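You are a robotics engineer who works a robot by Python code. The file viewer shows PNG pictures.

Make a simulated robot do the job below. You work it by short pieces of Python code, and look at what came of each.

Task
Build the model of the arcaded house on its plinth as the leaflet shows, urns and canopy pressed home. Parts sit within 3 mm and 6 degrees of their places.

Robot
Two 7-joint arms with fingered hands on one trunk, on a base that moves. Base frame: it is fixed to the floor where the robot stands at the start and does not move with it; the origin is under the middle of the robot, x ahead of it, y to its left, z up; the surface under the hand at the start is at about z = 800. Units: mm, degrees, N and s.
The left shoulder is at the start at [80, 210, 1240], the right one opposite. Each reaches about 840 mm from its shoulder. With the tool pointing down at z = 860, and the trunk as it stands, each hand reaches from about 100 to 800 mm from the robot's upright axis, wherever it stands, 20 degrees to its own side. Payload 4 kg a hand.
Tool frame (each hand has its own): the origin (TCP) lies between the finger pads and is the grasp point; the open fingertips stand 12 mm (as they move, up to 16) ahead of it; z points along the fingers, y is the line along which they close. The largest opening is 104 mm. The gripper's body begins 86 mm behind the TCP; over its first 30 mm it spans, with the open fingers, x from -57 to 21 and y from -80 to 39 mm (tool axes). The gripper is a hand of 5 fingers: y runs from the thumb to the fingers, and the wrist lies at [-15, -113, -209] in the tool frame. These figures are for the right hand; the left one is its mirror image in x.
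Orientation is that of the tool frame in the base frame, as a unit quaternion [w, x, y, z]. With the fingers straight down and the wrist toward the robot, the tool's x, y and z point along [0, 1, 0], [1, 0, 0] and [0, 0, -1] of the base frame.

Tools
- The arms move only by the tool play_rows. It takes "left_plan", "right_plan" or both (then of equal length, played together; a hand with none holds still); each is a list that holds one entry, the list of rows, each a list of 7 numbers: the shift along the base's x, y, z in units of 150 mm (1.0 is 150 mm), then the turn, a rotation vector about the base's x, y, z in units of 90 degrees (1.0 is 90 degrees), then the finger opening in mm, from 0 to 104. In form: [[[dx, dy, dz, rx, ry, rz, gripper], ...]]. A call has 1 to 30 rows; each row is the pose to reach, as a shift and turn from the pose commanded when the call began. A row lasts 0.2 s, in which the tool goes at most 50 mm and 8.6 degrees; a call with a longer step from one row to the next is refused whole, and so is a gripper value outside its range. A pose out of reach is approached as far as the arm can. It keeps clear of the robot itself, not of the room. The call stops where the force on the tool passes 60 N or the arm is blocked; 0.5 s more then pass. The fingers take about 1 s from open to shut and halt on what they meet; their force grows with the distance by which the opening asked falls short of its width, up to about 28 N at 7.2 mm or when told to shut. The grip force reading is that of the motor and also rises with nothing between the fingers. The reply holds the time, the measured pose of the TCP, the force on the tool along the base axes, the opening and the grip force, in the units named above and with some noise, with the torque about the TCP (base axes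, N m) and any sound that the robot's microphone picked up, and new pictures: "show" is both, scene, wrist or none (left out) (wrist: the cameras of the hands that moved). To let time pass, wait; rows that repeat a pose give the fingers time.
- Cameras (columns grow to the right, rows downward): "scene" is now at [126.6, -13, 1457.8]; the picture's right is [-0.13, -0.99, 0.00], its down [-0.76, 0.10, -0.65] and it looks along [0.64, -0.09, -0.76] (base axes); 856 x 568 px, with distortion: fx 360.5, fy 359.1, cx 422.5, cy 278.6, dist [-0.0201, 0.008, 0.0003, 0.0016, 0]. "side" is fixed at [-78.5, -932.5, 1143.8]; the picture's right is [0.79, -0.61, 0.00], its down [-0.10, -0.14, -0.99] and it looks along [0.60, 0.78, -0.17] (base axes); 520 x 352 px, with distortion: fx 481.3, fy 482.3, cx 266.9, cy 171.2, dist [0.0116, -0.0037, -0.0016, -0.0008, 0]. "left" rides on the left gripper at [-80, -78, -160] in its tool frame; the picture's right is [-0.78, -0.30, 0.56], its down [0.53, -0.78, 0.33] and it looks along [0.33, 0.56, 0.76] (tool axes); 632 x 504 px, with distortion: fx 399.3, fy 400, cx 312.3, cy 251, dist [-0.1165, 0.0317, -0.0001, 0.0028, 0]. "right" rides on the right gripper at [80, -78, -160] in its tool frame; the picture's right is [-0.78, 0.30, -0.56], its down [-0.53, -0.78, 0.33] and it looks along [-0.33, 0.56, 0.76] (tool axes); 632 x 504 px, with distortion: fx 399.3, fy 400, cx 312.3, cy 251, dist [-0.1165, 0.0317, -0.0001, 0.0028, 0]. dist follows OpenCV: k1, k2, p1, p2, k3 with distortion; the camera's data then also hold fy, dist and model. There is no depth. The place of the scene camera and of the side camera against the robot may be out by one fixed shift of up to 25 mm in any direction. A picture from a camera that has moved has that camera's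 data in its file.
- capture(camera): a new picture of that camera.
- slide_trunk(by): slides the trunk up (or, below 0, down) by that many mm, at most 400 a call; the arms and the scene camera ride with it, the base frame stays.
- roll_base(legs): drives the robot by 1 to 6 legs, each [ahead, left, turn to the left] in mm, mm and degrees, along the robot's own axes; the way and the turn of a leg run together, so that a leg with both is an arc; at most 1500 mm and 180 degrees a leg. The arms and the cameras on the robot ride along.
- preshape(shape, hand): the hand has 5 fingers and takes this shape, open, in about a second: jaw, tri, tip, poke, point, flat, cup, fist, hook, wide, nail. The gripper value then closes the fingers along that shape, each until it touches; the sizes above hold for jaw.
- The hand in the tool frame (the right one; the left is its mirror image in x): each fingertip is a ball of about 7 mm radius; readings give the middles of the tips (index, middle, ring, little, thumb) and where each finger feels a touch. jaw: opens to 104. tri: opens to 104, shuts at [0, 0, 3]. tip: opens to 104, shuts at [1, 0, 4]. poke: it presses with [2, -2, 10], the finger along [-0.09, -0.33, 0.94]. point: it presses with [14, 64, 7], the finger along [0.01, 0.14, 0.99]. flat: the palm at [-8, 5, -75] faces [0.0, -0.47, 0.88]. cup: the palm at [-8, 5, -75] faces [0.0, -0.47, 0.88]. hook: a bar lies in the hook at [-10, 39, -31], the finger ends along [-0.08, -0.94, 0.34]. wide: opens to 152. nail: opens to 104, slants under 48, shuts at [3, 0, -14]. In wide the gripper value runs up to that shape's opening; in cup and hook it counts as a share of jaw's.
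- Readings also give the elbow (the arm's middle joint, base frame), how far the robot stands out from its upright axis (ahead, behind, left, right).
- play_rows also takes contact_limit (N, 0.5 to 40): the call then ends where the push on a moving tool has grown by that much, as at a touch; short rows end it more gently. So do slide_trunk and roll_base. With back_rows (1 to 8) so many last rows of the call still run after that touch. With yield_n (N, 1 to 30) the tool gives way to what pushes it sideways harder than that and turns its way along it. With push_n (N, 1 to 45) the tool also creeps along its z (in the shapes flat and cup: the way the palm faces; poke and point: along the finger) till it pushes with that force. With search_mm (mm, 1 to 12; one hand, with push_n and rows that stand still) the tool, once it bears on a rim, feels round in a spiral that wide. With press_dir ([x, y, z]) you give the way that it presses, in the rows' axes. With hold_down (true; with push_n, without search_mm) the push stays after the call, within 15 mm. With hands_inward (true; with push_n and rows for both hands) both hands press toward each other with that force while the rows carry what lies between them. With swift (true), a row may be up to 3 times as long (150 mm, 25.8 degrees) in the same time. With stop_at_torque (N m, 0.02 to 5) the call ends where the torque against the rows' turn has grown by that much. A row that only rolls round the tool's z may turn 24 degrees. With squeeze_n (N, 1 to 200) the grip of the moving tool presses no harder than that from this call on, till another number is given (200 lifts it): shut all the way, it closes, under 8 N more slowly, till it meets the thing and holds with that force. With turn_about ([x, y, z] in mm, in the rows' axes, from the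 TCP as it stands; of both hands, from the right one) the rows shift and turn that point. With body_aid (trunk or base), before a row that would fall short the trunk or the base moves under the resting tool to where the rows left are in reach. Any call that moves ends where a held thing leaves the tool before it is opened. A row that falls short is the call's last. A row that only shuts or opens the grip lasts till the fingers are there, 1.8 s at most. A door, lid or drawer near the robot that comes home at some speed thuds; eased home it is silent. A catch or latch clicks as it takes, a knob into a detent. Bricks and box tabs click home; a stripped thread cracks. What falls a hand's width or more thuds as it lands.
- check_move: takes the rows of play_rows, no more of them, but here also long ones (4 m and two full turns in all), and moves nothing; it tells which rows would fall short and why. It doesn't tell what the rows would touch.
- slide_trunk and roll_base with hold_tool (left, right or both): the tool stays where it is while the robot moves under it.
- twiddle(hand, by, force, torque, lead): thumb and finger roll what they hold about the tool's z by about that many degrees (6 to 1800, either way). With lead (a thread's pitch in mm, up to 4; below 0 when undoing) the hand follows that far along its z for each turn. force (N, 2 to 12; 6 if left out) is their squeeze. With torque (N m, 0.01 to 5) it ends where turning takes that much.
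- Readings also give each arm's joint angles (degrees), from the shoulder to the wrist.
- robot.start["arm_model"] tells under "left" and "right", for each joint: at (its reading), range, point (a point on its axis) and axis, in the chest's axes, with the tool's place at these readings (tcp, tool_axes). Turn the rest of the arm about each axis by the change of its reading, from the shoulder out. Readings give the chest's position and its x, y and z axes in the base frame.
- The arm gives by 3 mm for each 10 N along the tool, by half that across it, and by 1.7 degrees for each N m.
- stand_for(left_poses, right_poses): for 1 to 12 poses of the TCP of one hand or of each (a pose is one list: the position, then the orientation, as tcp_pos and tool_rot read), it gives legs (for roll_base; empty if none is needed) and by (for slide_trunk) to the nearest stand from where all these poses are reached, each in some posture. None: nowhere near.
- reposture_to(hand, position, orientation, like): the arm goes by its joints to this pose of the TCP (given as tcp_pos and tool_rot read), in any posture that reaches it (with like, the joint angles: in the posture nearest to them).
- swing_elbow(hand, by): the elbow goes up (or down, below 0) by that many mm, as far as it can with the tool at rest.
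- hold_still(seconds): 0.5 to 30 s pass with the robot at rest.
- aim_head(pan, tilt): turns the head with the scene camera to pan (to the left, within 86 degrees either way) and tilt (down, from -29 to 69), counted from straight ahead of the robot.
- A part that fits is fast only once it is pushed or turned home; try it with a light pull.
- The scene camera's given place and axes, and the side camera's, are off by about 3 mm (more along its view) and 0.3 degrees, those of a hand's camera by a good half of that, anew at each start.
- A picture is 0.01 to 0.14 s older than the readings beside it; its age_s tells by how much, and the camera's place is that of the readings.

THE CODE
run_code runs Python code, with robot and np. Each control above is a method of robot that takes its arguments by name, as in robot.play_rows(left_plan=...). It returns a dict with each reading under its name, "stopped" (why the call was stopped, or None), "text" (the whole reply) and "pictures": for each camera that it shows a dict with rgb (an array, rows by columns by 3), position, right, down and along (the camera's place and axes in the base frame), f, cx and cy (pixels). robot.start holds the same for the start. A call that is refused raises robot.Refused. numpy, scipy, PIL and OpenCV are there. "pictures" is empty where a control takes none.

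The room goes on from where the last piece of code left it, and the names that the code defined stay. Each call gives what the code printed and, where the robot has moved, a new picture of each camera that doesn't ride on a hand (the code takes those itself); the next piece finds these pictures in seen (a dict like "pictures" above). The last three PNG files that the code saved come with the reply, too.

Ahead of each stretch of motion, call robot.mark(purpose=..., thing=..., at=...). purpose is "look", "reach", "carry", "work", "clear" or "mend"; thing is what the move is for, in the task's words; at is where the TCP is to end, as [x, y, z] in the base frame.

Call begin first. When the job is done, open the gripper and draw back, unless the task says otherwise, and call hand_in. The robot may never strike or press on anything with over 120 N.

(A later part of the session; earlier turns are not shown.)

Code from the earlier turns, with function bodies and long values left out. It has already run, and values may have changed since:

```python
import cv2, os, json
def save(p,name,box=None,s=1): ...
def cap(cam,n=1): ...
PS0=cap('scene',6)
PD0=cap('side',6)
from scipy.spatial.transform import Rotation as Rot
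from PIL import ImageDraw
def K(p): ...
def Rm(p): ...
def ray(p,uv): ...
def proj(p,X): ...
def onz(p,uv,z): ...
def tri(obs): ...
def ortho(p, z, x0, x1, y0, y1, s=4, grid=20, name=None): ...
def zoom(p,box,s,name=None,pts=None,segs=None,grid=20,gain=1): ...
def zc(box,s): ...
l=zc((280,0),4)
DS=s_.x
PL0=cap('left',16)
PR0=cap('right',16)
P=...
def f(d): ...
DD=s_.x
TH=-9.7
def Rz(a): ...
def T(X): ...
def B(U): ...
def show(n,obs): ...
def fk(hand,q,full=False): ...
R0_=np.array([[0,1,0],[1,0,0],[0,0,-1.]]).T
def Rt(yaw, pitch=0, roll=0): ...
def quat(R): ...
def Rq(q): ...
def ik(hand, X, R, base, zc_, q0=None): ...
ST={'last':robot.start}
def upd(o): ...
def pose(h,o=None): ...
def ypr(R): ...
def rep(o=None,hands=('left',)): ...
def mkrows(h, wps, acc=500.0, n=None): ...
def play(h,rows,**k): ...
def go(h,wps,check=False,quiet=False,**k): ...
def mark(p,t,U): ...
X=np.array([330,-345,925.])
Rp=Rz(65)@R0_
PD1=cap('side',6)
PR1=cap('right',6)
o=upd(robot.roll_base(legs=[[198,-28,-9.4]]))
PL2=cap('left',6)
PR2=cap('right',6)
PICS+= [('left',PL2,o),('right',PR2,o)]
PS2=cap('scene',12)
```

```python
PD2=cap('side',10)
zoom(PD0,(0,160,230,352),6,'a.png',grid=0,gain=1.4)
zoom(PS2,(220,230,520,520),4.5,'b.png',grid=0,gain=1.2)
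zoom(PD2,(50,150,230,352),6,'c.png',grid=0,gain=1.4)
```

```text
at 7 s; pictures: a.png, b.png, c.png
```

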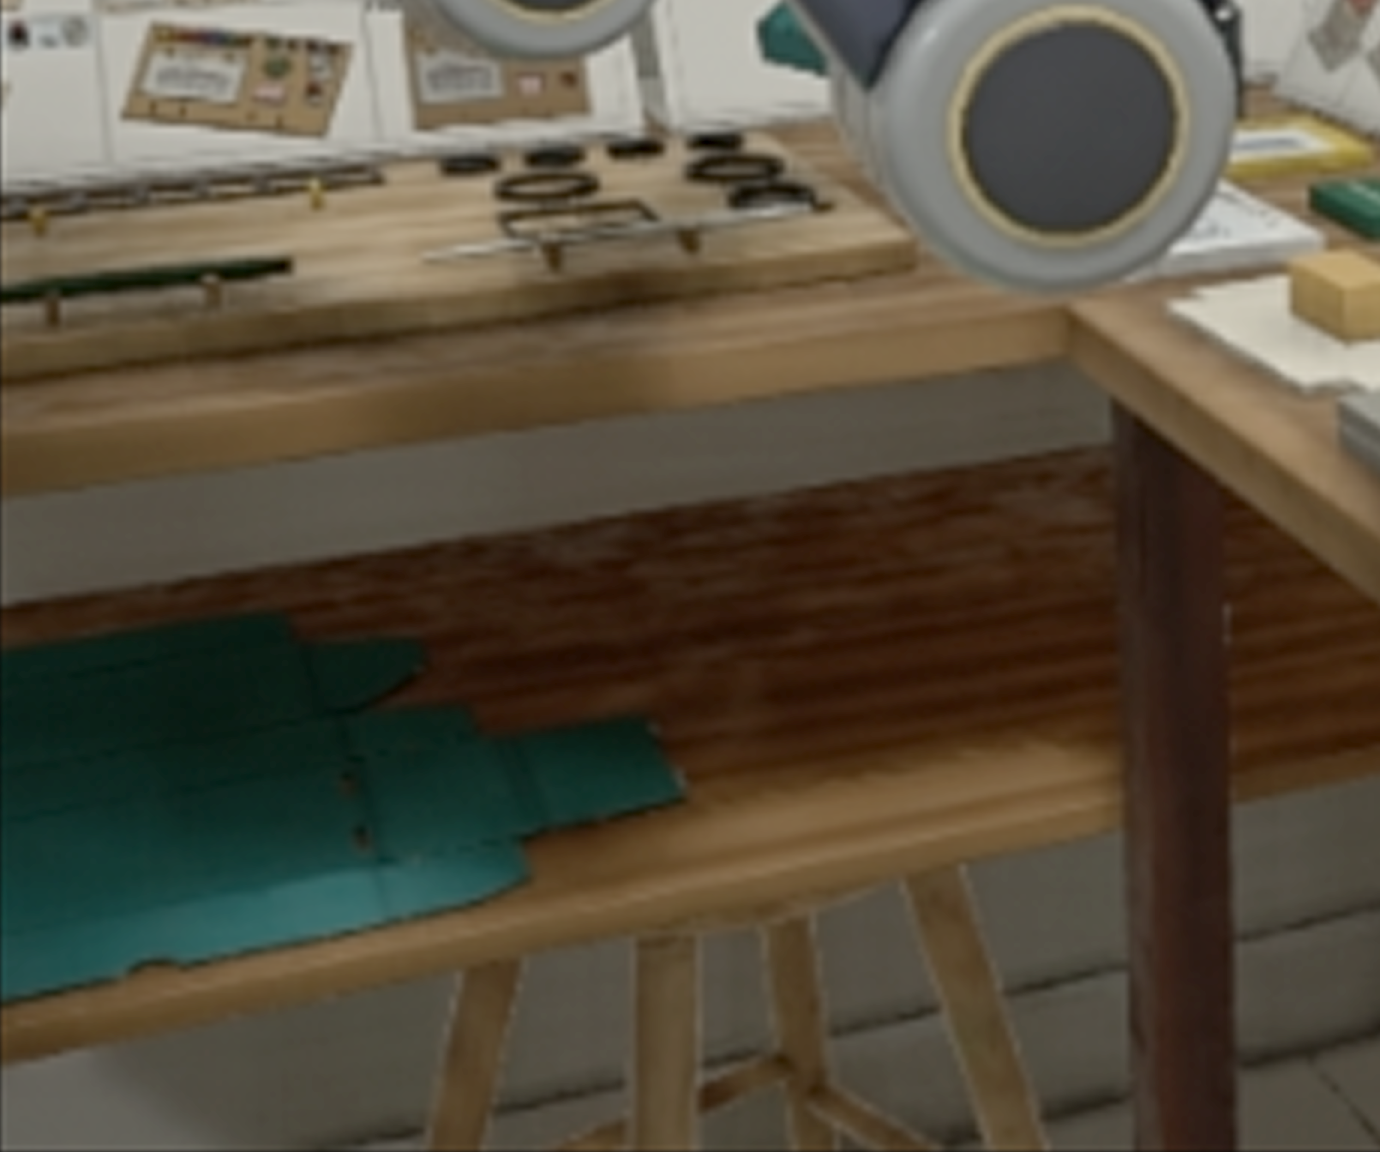

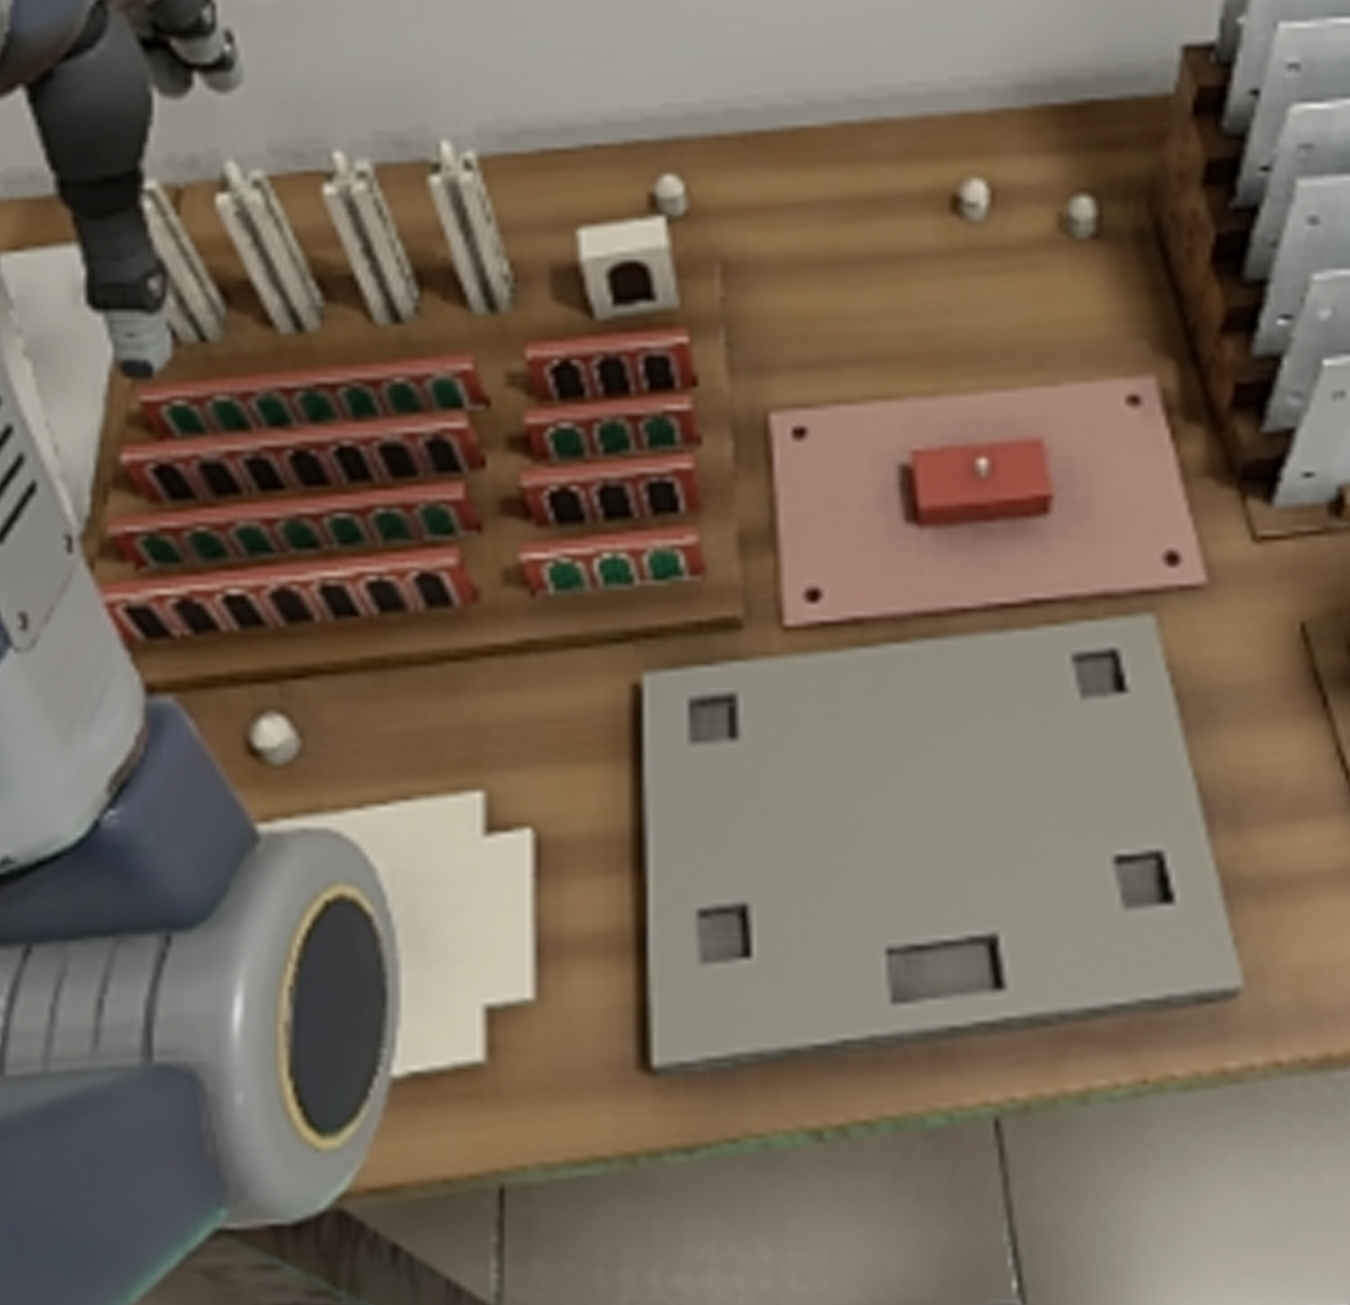

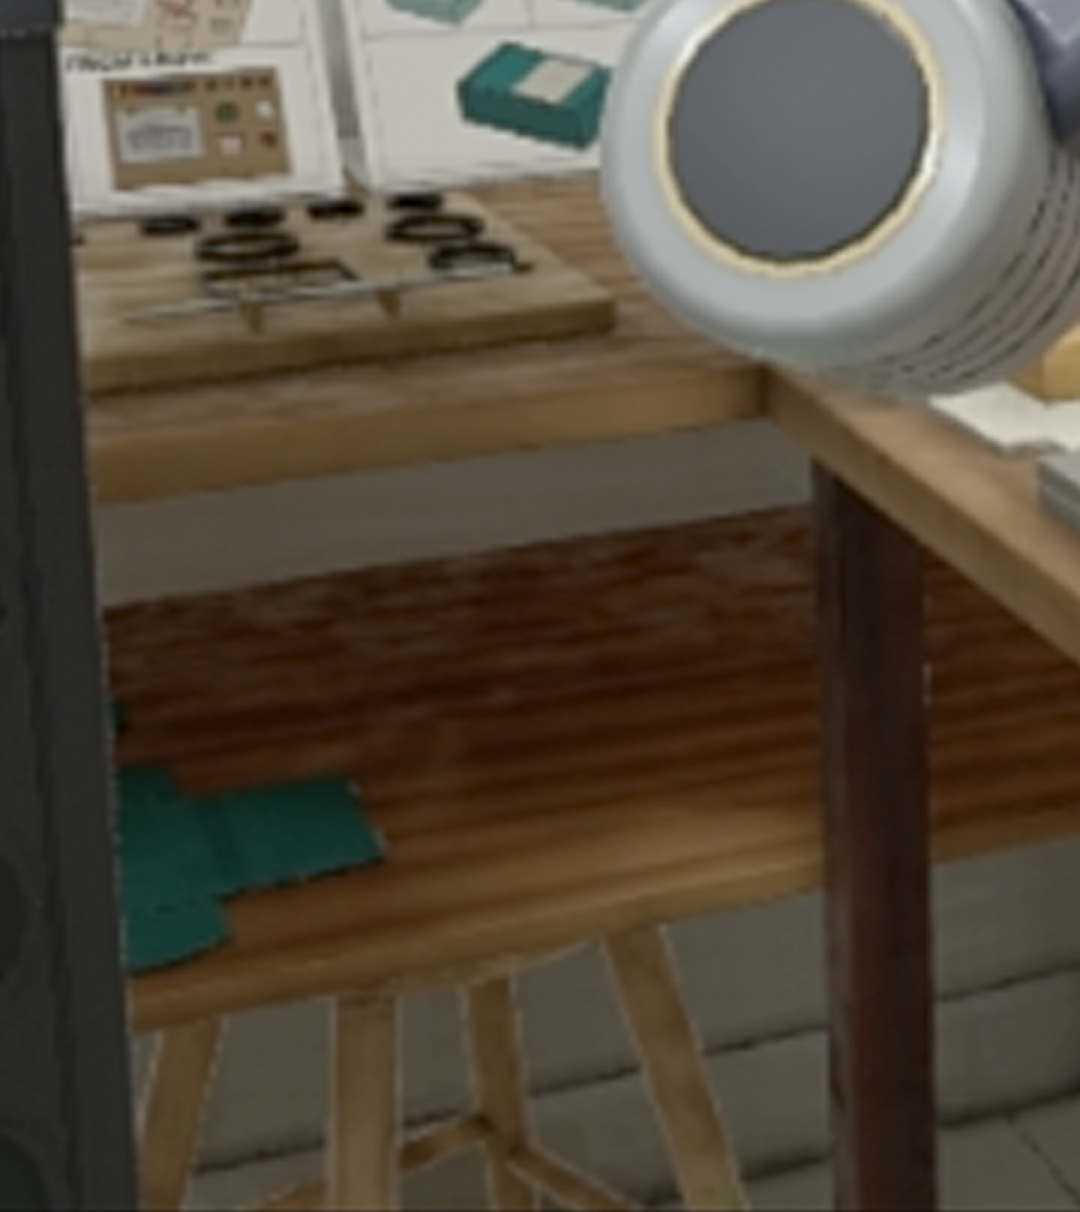

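```python
np.set_printoptions(precision=2,suppress=True,linewidth=150)
for h,p,o in PICS:
    X,R=pose(h,o); print(h,R.T@(p['position']-X),np.round((Rm(p)@R).ravel()*100,1))
o=robot.check_move(left_plan=[[[0,0,0,0,0,0,104]]]); print(o.keys()); print(o['text'])
```

```text
left [ -79.02  -76.54 -160.18] [-77.5 -29.8  55.7  53.7 -77.6  33.2  33.3  55.6  76.1]
right [  81.75  -78.45 -159.45] [-77.6  29.5 -55.7 -53.4 -77.7  33.4 -33.4  55.7  76. ]
right [  80.2   -78.42 -161.13] [-77.5  29.7 -55.7 -53.6 -77.6  33.3 -33.4  55.7  76.1]
left [ -80.63  -76.61 -160.04] [-77.7 -29.5  55.6  53.5 -77.6  33.5  33.2  55.8  76.1]
right [  80.7  -77.  -161.3] [-77.6  29.8 -55.6 -53.5 -77.7  33.1 -33.3  55.4  76.3]
dict_keys(['stopped', 'text', 'every row is in reach', 'left fingertips at the last pose, as now bent (base frame)', 'pictures'])
every row is in reach
left fingertips at the last pose, as now bent (base frame): [[756.0, 35.0, 1106.0], [760.0, 51.0, 1105.0], [764.0, 68.0, 1109.0], [763.0, 83.0, 1128.0], [642.0, 60.0, 1107.0]]
at 7 s; pictures: scene, side
```

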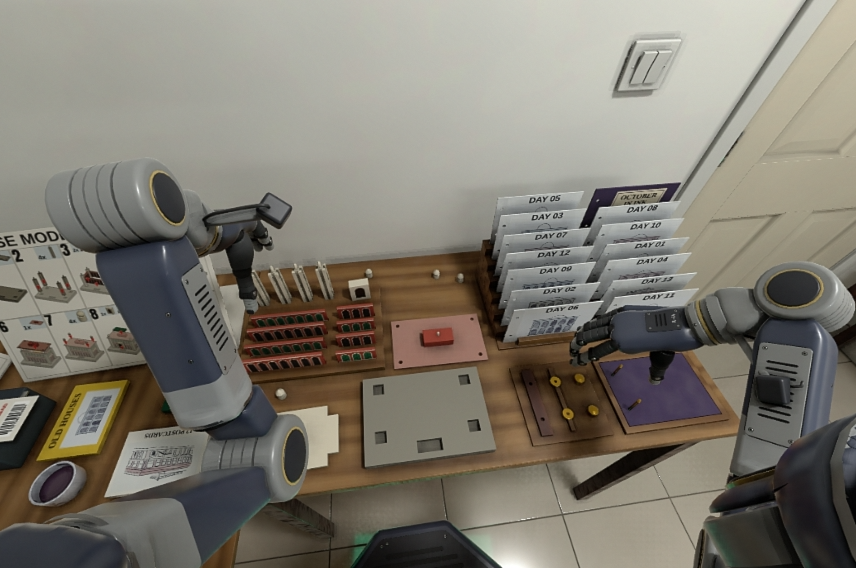

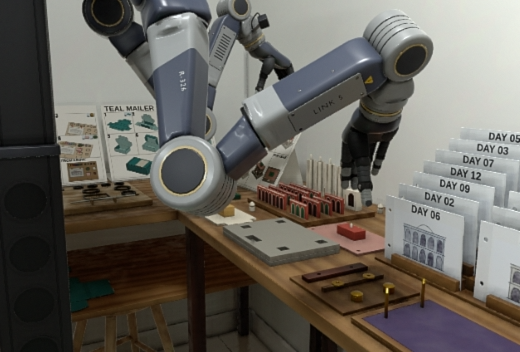

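```python
PL2=cap('left',16); PR2=cap('right',16)
zoom(PL2,(270,170,450,310),8,'a.png',grid=10)
zoom(PR2,(130,0,320,210),6,'b.png',grid=10)
zoom(PL2,(440,190,632,370),7,'c.png',grid=10)
```

```text
at 7 s; pictures: a.png, b.png, c.png
```

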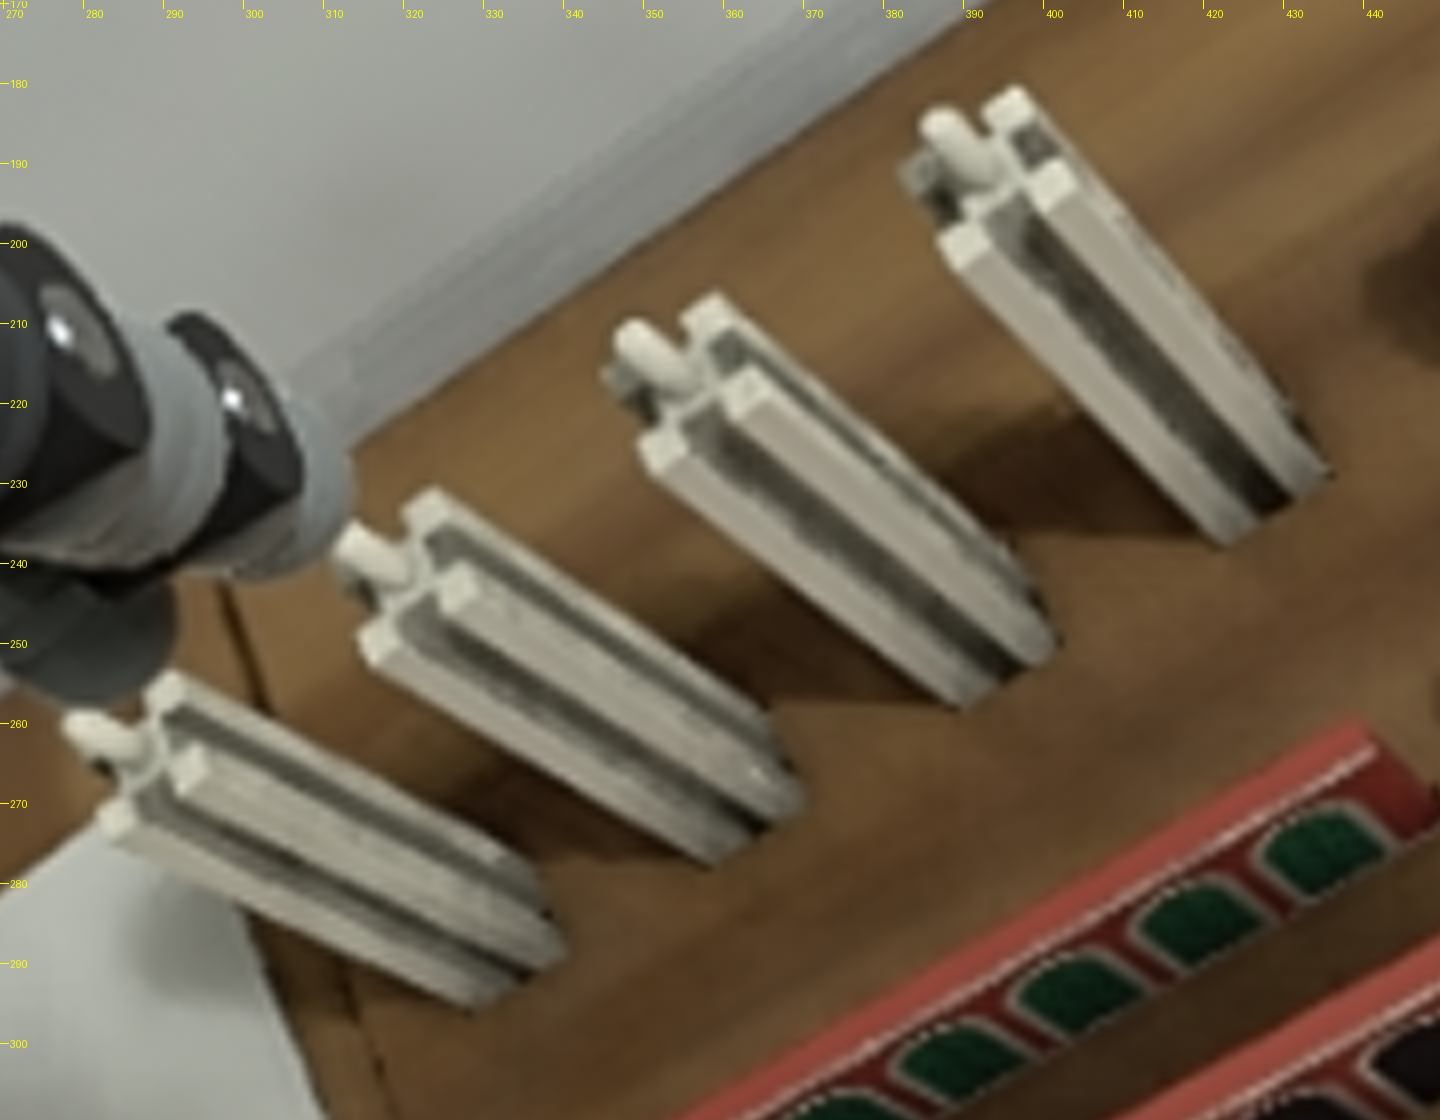

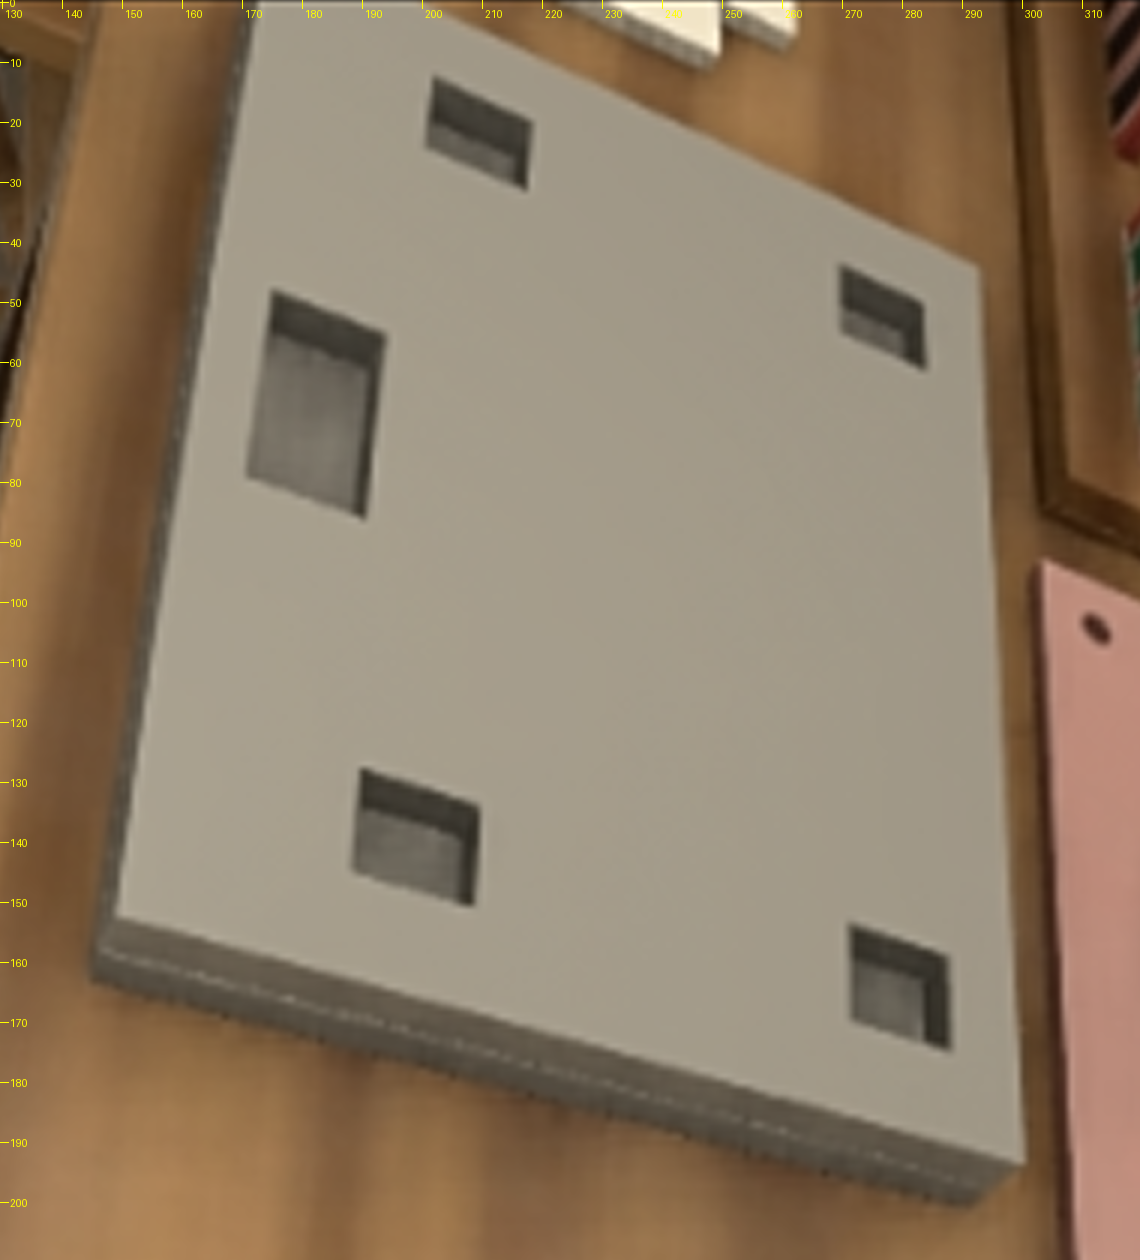

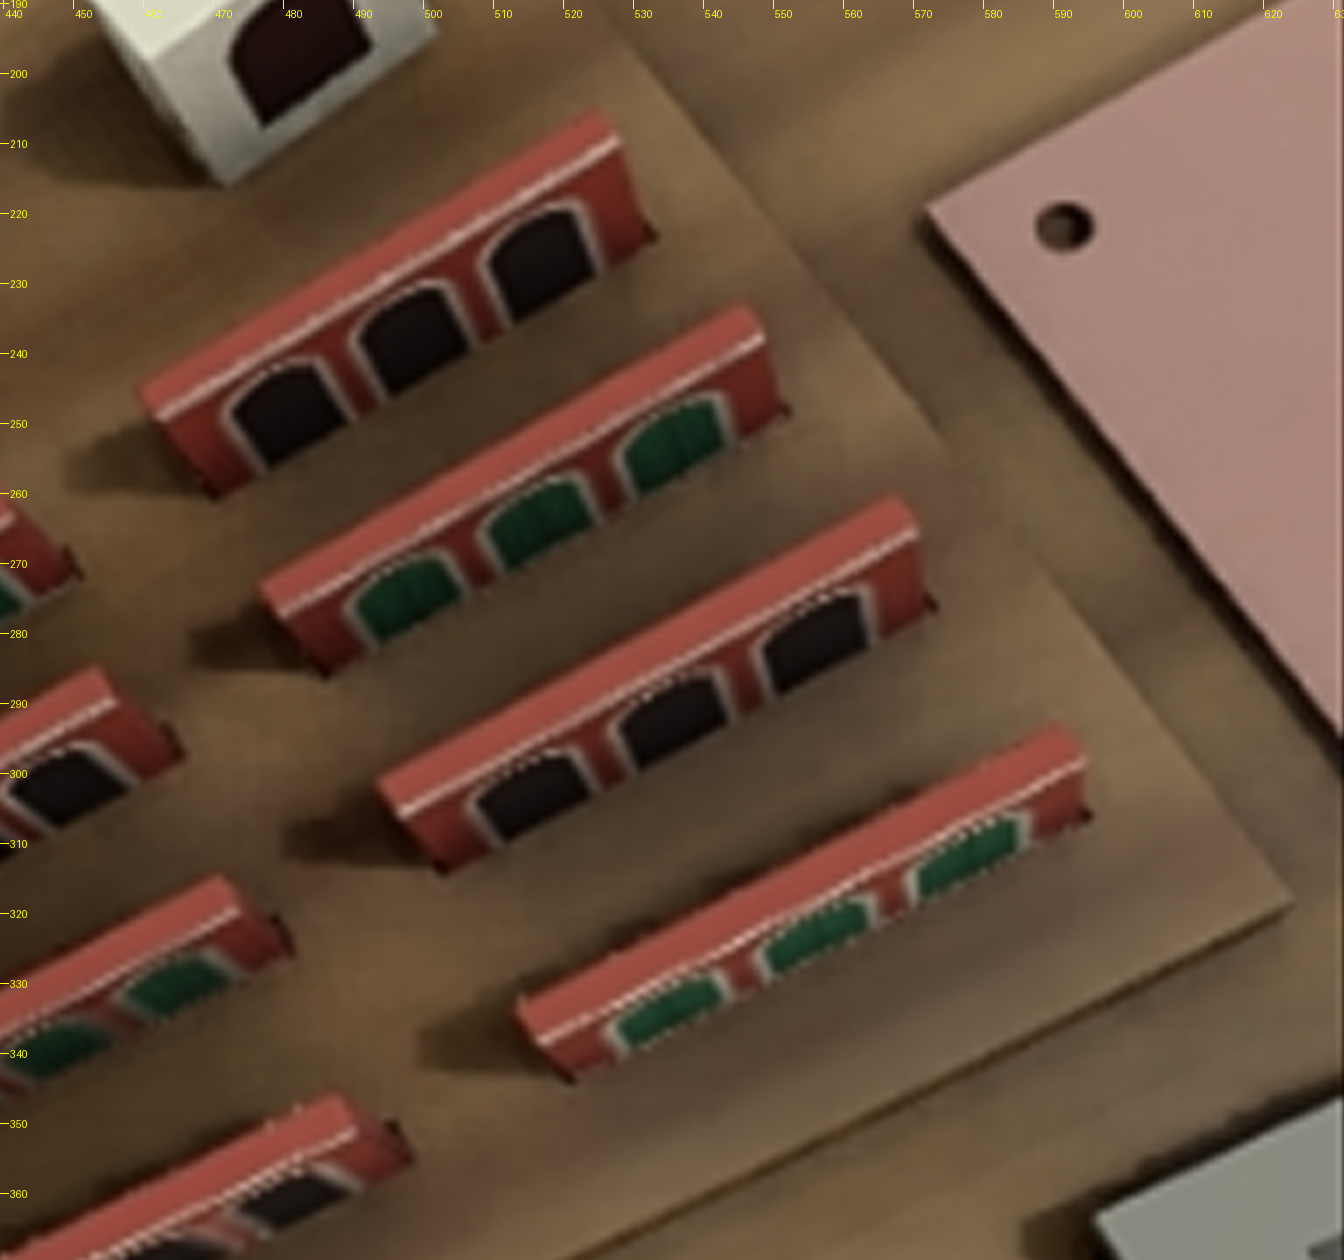

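```python
src=r'''
def orth(M):
    u,s,vt=np.linalg.svd(M); return u@vt
MNT={'left':(np.array([-80,-78,-160.]),orth(np.array([[-77.58,-29.66,55.66],[53.54,-77.64,33.3],[33.32,55.64,76.12]]))),
     'right':(np.array([80,-78,-160.]),orth(np.array([[-77.58,29.66,-55.66],[-53.54,-77.64,33.3],[-33.32,55.64,76.12]])))}
def toolof(h,p):
    R=Rm(p).T@MNT[h][1]; return p['position']-R@MNT[h][0],R
def cpose(h):
    return toolof(h,robot.capture(camera=h)['pictures'][h])
def mkview(name,p,o):
    v=dict(p); v['name']=name; v['o']=o; v['C0']=T(p['position']); v['R0']=Rm(p)@Rz(TH); v['d']=np.zeros(6)
    g=(p['rgb'].astype(np.float32)/255)**1.5; v['lin']=g
    if name in MNT:
        X,R=toolof(name,p); v['tcp']=T(X); v['Rt']=Rz(-TH)@R
    setcam(v); return v
def campose(v,P):
    c=np.array([P[v['name']+'.c%d'%i] for i in range(6)])
    if 'id' in v: c=c+np.array([P.get(v['id']+'.c%d'%i,0) for i in range(6)])
    R=Rot.from_rotvec(np.radians(c[3:])).as_matrix()@v['R0']; return v['C0']+v['R0'].T@c[:3],R
def setcam(v):
    C,R=campose(v,P); v['position']=C; v['right'],v['down'],v['along']=R; return v
def snap(name,n=8):
    v=mkview(name,cap(name,n),ST['last']); v['id']='v%d'%len(VIEWS); VIEWS.append(v); return v
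def boxsegs(lo,hi):
    S=[]
    for a in range(3):
        b,c=(a+1)%3,(a+2)%3
        for i in (0,1):
            for j in (0,1):
                A=np.zeros(3);A[b]=(lo,hi)[i][b];A[c]=(lo,hi)[j][c];Bq=A.copy();A[a]=lo[a];Bq[a]=hi[a];S.append((A,Bq))
    return S
def loop(xy,z): return [((*xy[i],z),(*xy[(i+1)%len(xy)],z)) for i in range(len(xy))]
def rect(u0,u1,v0,v1): return [(u0,v0),(u1,v0),(u1,v1),(u0,v1)]
def circ(u,v,r,n=12): 
    r=r/np.cos(np.pi/n)**.67; return [(u+r*np.cos(a),v+r*np.sin(a)) for a in np.arange(n)*2*np.pi/n]
def cylsil(u,v,r,z0,z1,Cl):
    d=np.array([u,v])-Cl[:2]; d/=np.linalg.norm(d); n=np.array([-d[1],d[0]])
    return [((u+s*r*n[0],v+s*r*n[1],z0),(u+s*r*n[0],v+s*r*n[1],z1)) for s in (1,-1)]
def sh_plinth(P,Cl):
    a,b,s=P['su']/2,P['sv']/2,P['sh']; u0,u1,w=P['pl_u0'],P['pl_u1'],P['pl_w']
    holes=[(i*a-s,i*a+s,j*b-s,j*b+s) for i in (-1,1) for j in (-1,1)]+[(P['ps_u0'],P['ps_u1'],-P['ps_w'],P['ps_w'])]
    S=loop(rect(u0,u1,-w,w),0)+loop(rect(u0,u1,-w,w),-P['pl_h'])
    for h in holes: S+=loop(rect(*h),0)+loop(rect(*h),-P['sd'])
    Bx=[((u0,-w,-P['pl_h']),(u1,w,-P['sd']))]
    for v0,v1,hs in [(-w,-b-s,[]),(-b-s,-b+s,[holes[0],holes[2]]),(-b+s,-P['ps_w'],[]),(-P['ps_w'],P['ps_w'],[holes[4]]),(P['ps_w'],b-s,[]),(b-s,b+s,[holes[0],holes[2]]),(b+s,w,[])]:
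        e=[u0]+[x for h in hs for x in h[:2]]+[u1]
        for k in range(0,len(e),2): Bx.append(((e[k],v0-.1,-P['sd']-.1),(e[k+1],v1+.1,0)))
    return S,Bx
def sh_col(P,Cl):
    a,g,c,H=P['ca'],P['cg'],P['cc'],P['cH']; S=[];Bx=[((-c,-c,-H),(c,c,0)),((-2.1,-2.1,0),(2.1,2.1,P['pegH']-1))]
    for i in (-1,1):
        for j in (-1,1):
            pl=[(i*g,j*a),(i*a,j*a),(i*a,j*g)]
            for q in pl: S.append(((*q,-H),(*q,0)))
            for z in (0,-H):
                S+=[((*pl[0],z),(*pl[1],z)),((*pl[1],z),(*pl[2],z))]
            S+=[((i*g,j*a,0),(i*g,j*c,0)),((i*a,j*g,0),(i*c,j*g,0))]
            Bx.append(((min(i*g,i*a),min(j*g,j*a),-H),(max(i*g,i*a),max(j*g,j*a),0)))
        S+=[((i*c,-g,0),(i*c,g,0)),((-g,i*c,0),(g,i*c,0))]
    S+=cylsil(0,0,P['pegr'],1,P['pegH']-3,Cl)
    return S,Bx
def sh_wall(L,H):
    def f(P,Cl):
        lo,hi=(-P['wt']/2,-P[L]/2,-P[H]),(P['wt']/2,P[L]/2,0); S=boxsegs(lo,hi)
        return S,[(lo,hi)]
    return f
def sh_rack(P,Cl):
    lo,hi=(0,0,-P['rk_h']),(P['rk_u'],P['rk_v'],0); return boxsegs(lo,hi),[(lo,hi)]
def sh_roof(P,Cl):
    lo,hi=(-P['rf_u'],-P['rf_v'],-P['rf_t']),(P['rf_u'],P['rf_v'],0); l2,h2=(-P['rb_u'],-P['rb_v'],0),(P['rb_u'],P['rb_v'],P['rb_h'])
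    S=boxsegs(lo,hi)+boxsegs(l2,h2)
    for i in (-1,1):
        for j in (-1,1): S+=loop(circ(i*P['rh_u']/2,j*P['rh_v']/2,P['rh_r'],8),0)
    S+=cylsil(0,0,P['rp_r'],P['rb_h']+1,P['rb_h']+7,Cl)
    return S,[(lo,hi),(l2,h2)]
def sh_floor(P,Cl):
    a,b,c,d,t=P['fl_u'],P['fl_v'],P['fl_nu'],P['fl_nv'],P['fl_t']
    xy=[(a,d),(c,d),(c,b),(-c,b),(-c,d),(-a,d),(-a,-d),(-c,-d),(-c,-b),(c,-b),(c,-d),(a,-d)]
    l2,h2=(-P['fb_u'],-P['fb_v'],0),(P['fb_u'],P['fb_v'],P['fb_h'])
    return loop(xy,0)+loop(xy,-t)+boxsegs(l2,h2),[((-a,-d,-t),(a,d,0)),((-c,-b,-t),(c,b,0)),(l2,h2)]
def sh_porch(P,Cl):
    lo,hi=(-P['po_u'],-P['po_v'],-P['po_h']),(P['po_u'],P['po_v'],0); return boxsegs(lo,hi),[(lo,hi)]
AX=['u','v','z','yaw','a','b']
def opose(n,P):
    x=[P[n+'.'+k] for k in AX]; return np.array(x[:3]),Rot.from_euler('ZYX',x[3:],degrees=True).as_matrix()
def setpose(n,X,R):
    for k,x in zip(AX,list(X)+list(Rot.from_matrix(R).as_euler('ZYX',degrees=True))): P[n+'.'+k]=float(x)
def addobj(n,shape,*x):
    OBJ[n]=shape
    for k,val in zip(AX,list(x)+[0]*6): P[n+'.'+k]=float(val)
def osegs(n,P,C):
    X,R=opose(n,P); S,_=OBJ[n](P,R.T@(C-X)); return np.array(S,float)@R.T+X
def segdist(C,X,A,Bq):
    # distance of sight lines C->X from the segment A-B
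    best=np.full(len(X),1e9); D=X-C; L=np.linalg.norm(D,axis=1); D=D/L[:,None]
    for t in np.linspace(0,1,max(2,int(np.linalg.norm(Bq-A)/6))):
        Q=A+(Bq-A)*t-C; s=np.clip(D@Q,0,L); best=np.minimum(best,np.linalg.norm(D*s[:,None]-Q,axis=1))
    return best
def capsules(v):
    o=v['o']; out=[]
    for h in ('left','right'):
        X=T(o[h+'_tcp_pos']); R=Rz(-TH)@Rq(o[h+'_tool_rot']); m=1 if h=='right' else -1
        if v['name']==h: X,R=v['tcp'],v['Rt']
        W=lambda p:X+R@(np.array(p,float)*[m,1,1])
        tips=[X+R@np.array(t) for t in o[h+'_fingertips']]
        kn=[(10,42,-72),(-10,42,-72),(-28,40,-72),(-45,36,-76),(2,-40,-75)]
        for t,k,tl in zip(tips,kn,o[h+'_fingertips']):
            k=W(k); mid=(t+k)/2+R@np.array([0,(1 if k is not None and tl is not o[h+'_fingertips'][4] else -1)*6.,0])
            out+=[(t,mid,9.5),(mid,k,13)]
        out+=[(W((2,-40,-75)),W((-5,-45,-100)),19),(W((-18,20,-85)),W((-15,-70,-160)),36)]
        if v['name']!=h:
            out+=[(W((-15,-113,-209)),W((-15,-70,-160)),55),(W((80,-78,-160)),W((0,-78,-170)),32),(W((-15,-113,-209)),T(o[h+'_elbow']),68)]
            ch=T(o['chest position']); out.append((ch+[77,-210*m,0],T(o[h+'_elbow']),75))
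    return out
def visible(v,X,present,caps=True):
    C=v['position']; D=X-C; L=np.linalg.norm(D,axis=1); ok=X[:,2]>P['table']-.3
    for n in present:
        Xo,R=opose(n,P); Cl=R.T@(C-Xo); Dl=D@R; Dl=np.where(np.abs(Dl)<1e-9,1e-9,Dl)
        for lo,hi in OBJ[n](P,Cl)[1]:
            t0=(np.array(lo)+.06-Cl)/Dl; t1=(np.array(hi)-.06-Cl)/Dl
            tn=np.minimum(t0,t1).max(1); tf=np.maximum(t0,t1).min(1)
            ok&=~((tn<tf)&(tn<1-.35/L)&(tf>0))
    if caps:
        for A,Bq,r in capsules(v): ok&=segdist(C,X,A,Bq)>r
    return ok
def measure(v,names,present=None,rad=3.,thr=.018,step=1.5,sep=1.6):
    setcam(v); present=present or v.get('present') or list(OBJ); C=v['position']; rows=[]
    Hh,Ww=v['rgb'].shape[:2]
    for n in names:
        S=osegs(n,P,C)
        for k,(A,Bq) in enumerate(S):
            if min((A-C)@v['along'],(Bq-C)@v['along'])<30: continue
            c=(np.array([A,Bq])-C)@Rm(v).T
            if np.abs(c[:,:2]/c[:,2:]).max()>2.0: continue
            q=proj(v,[A,Bq]); Lp=np.linalg.norm(q[1]-q[0])
            if Lp<1.5: continue
            mg=min(1.8,Lp/2)/Lp; m=int(min(max(1,(Lp-3.6)/step+1),40))
            for t in (np.linspace(mg,1-mg,m) if m>1 else [.5]): rows.append((n,k,A+(Bq-A)*t,(Bq-A)/np.linalg.norm(Bq-A)))
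    if not rows: return []
    X=np.array([r[2] for r in rows]); Dd=np.array([r[3] for r in rows]); q=proj(v,X); tg=proj(v,X+Dd*.5)-q; tg/=np.linalg.norm(tg,axis=1)[:,None]; nr=np.c_[-tg[:,1],tg[:,0]]
    c=(X-C)@Rm(v).T
    ok=(q[:,0]>4)&(q[:,0]<Ww-5)&(q[:,1]>4)&(q[:,1]<Hh-5)&(np.hypot(c[:,0],c[:,1])/c[:,2]<1.6)&visible(v,X,present)
    for poly in v.get('mask',[]):
        ok&=np.array([cv2.pointPolygonTest(np.float32(poly),(float(a),float(b)),False)<0 for a,b in q])
    if not ok.any(): return []
    # drop samples that run close beside another visible edge
    idx=np.where(ok)[0]; key=np.array([hash((rows[i][0],rows[i][1])) for i in idx])
    dq=q[idx][None]-q[idx][:,None]; dn=np.abs((dq*nr[idx][:,None]).sum(2)); dt=np.abs((dq*tg[idx][:,None]).sum(2)); par=np.abs(tg[idx]@tg[idx].T)>.97
    close=((dn<sep)&(dt<4)&par&(key[None]!=key[:,None])).any(1); idx=idx[~close]
    if not len(idx): return []
    s=np.arange(-rad-1,rad+1.01,.25); out=[]
    pr=0
    for dt in (-1,0,1):
        G=q[idx][:,None]+nr[idx][:,None]*s[None,:,None]+tg[idx][:,None]*dt*.8
        pr=pr+cv2.remap(v['lin'],G[...,0].astype(np.float32),G[...,1].astype(np.float32),cv2.INTER_CUBIC)/3
    g=np.linalg.norm(pr[:,4:]-pr[:,:-4],axis=2); sc_=s[2:-2]
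    for i,gi in zip(idx,g):
        pk=np.where((gi[1:-1]>gi[:-2])&(gi[1:-1]>=gi[2:])&(gi[1:-1]>thr))[0]+1
        if not len(pk): continue
        j=pk[np.argmax(gi[pk]**.5*np.exp(-.5*(sc_[pk]/(rad*.6))**2))]
        den=gi[j-1]-2*gi[j]+gi[j+1]; off=sc_[j]+(.25*.5*(gi[j-1]-gi[j+1])/den if den<0 else 0)
        if abs(off)<=rad: out.append((rows[i][0],rows[i][1],q[i]+nr[i]*off,min(1,gi[j]/.08)**.5,off))
    return out
def fit(views,names,free,iters=(3,2,1.5),prior=None,present=None,verbose=True,thr=.018,extra=None):
    fr=[]
    for f in free: fr+=[f] if f in P else [f+'.'+k for k in AX]
    prior=dict(prior or {}); P0=dict(P)
    for rad in iters:
        data=[]
        for v in views:
            ms=measure(v,[n for n in names if n in (v.get('present') or OBJ)],present,rad,thr); v['ms']=ms
            for n in names:
                mm=[m for m in ms if m[0]==n]
                if mm:
                    uv=np.array([m[2] for m in mm]).reshape(-1,1,2); nn=cv2.undistortPointsIter(uv,K(v),np.array(v['dist'],float),None,None,(3,50,1e-9)).reshape(-1,2)
                    data.append((v,n,np.array([m[1] for m in mm]),np.c_[nn,np.ones(len(nn))],np.array([m[3] for m in mm])))
        def res(x):
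            Q=dict(P); Q.update(zip(fr,x)); out=[]; cams={id(v):campose(v,Q) for v in views}
            for v,n,k,d,w in data:
                C,R=cams[id(v)]; S=(osegs(n,Q,C)-C)@R.T; N=np.cross(S[:,0],S[:,1]); N/=np.hypot(N[:,0],N[:,1])[:,None]+1e-12
                out.append((N[k]*d).sum(1)*v['f']*w*v.get('w',1))
            return np.concatenate(out)
        def pri(x):
            Q=dict(P); Q.update(zip(fr,x))
            a=[(Q[k]-(prior[k][0] if prior[k][0] is not None else P0[k]))/prior[k][1] for k in prior if k in Q]+[(Q[k]-P0[k])/30 for k in fr]
            return np.r_[a,extra(Q) if extra else []]
        x=np.array([P[k] for k in fr])
        for it in range(4):
            r0=res(x); p0=pri(x); J=np.zeros((len(r0),len(x))); Jp=np.zeros((len(p0),len(x)))
            if it%2==0:
                for i in range(len(x)):
                    y=x.copy(); y[i]+=1e-3; J[:,i]=(res(y)-r0)*1e3; Jp[:,i]=(pri(y)-p0)*1e3
                JJ,JJp=J,Jp
            J,Jp=JJ,JJp
            w=1/(1+(r0/(rad*.25))**2)/.8**2
            Hs=J.T@(J*w[:,None])+Jp.T@Jp; x=x-np.linalg.solve(Hs,J.T@(w*r0)+Jp.T@p0)
        P.update(zip(fr,map(float,x)))
    r0=res(x); sd=np.sqrt(np.diag(np.linalg.inv(Hs)))
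    for v in views: setcam(v)
    if verbose: print('n',len(r0),'mad %.2f'%np.median(np.abs(r0)),'; '.join('%s %.2f(%.2f)'%(k,P[k],s) for k,s in zip(fr,sd)))
    return dict(zip(fr,sd))
def over(v,names,name,box=None,s=None,pts=True,gain=1,pad=15,present=None,size=1100):
    setcam(v); present=present or v.get('present') or list(OBJ); X=[]
    for n in names:
        for A,Bq in osegs(n,P,v['position']): X+=list(np.linspace(A,Bq,max(2,int(np.linalg.norm(Bq-A)/(.8 if (Bq-A)@(Bq-A)<900 else 1.6)))))
    X=np.array(X); X=X[((X-v['position'])@v['along']>30)]; X=X[visible(v,X,present)]; q=proj(v,X); Hh,Ww=v['rgb'].shape[:2]
    q=q[(q[:,0]>0)&(q[:,0]<Ww)&(q[:,1]>0)&(q[:,1]<Hh)]
    if box is None: box=[int(t) for t in (max(0,q[:,0].min()-pad),max(0,q[:,1].min()-pad),min(Ww,q[:,0].max()+pad),min(Hh,q[:,1].max()+pad))]
    s=s or min(10,size/max(box[2]-box[0],box[3]-box[1]))
    I=zoom(v,box,s,gain=gain); d=ImageDraw.Draw(I)
    for a,b in (q-box[:2]+.5)*s-.5: d.rectangle([a-.5,b-.5,a+.5,b+.5],fill=(0,255,255))
    if name: I.save(name)
    return I
'''
open('lib.py','w').write(src)
P={}; OBJ={}; VIEWS=[]
exec(src)
for n in ('left','right','scene','side'):
    for i in range(6): P[n+'.c%d'%i]=0.
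for i,x in enumerate(Rm(PS0)@DS): P['scene.c%d'%i]=float(x)
for i,x in enumerate(Rm(PD0)@DD): P['side.c%d'%i]=float(x)
P.update(table=803,su=89.8,sv=169,sh=10.3,sd=10,pl_u0=-94,pl_u1=65,pl_w=114.2,pl_h=20,ps_u0=-79,ps_u1=-58,ps_w=22,
 ca=9.9,cg=3.6,cc=5,cH=115,pegH=17,pegr=3,wt=6,wL=157,wS=77.5,wH1=52,wH2=47,rk_h=12,rk_u=230,rk_v=296,
 rf_u=57,rf_v=96.5,rf_t=4,rb_u=15,rb_v=31,rb_h=22,rh_u=89.8,rh_v=169,rh_r=4,rp_r=3,fl_u=53,fl_v=93,fl_nu=33.5,fl_nv=73,fl_t=4,fb_u=15,fb_v=31,fb_h=22,po_u=10,po_v=21.5,po_h=55)
addobj('plinth',sh_plinth,573.5,-60,823,0)
addobj('rack',sh_rack,664,9.8,816,0)
for i,v_ in enumerate([275,226,176.5,127]): addobj('col%d'%(i+1),sh_col,862,v_,921,0)
for i,u_ in enumerate([688.5,724,759.5,795]):
    addobj('S%d'%(i+1),sh_wall('wS','wH2' if i%2==0 else 'wH1'),u_,63.7,854 if i%2==0 else 859)
    addobj('L%d'%(i+1),sh_wall('wL','wH1' if i%2==0 else 'wH2'),u_,207.5,859 if i%2==0 else 854)
addobj('roof',sh_roof,716,-108,807.5,0)
c=T(onz(PL0,[l(490,999),l(988,759),l(1192,1118),l(610,1342)],807)); print(c,c.mean(0),np.degrees(np.arctan2(*(c[0]-c[1])[:2])))
addobj('floor',sh_floor,*c.mean(0),-np.degrees(np.arctan2(*(c[0]-c[1])[:2])))
addobj('porch',sh_porch,849.5,53,871,0)
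vs=[mkview('left',PL0,robot.start),mkview('right',PR0,robot.start),mkview('right',PR1,PICS[2][2]),mkview('left',PL2,ST['last']),mkview('right',PR2,ST['last']),mkview('scene',PS0,robot.start),mkview('scene',PS2,ST['last']),mkview('side',PD0,robot.start)]
for v in vs: v['id']='v%d'%len(VIEWS); VIEWS.append(v)
over(vs[3],list(OBJ),'a.png'); over(vs[4],list(OBJ),'b.png'); over(vs[0],list(OBJ),'c.png')
```

```text
[[596.68 270.56 807.  ]
 [601.53 123.73 807.  ]
 [494.89 120.75 807.  ]
 [490.76 267.24 807.  ]] [545.96 195.57 807.  ] -1.8945830754933761
at 7 s; pictures: a.png, b.png, c.png
```

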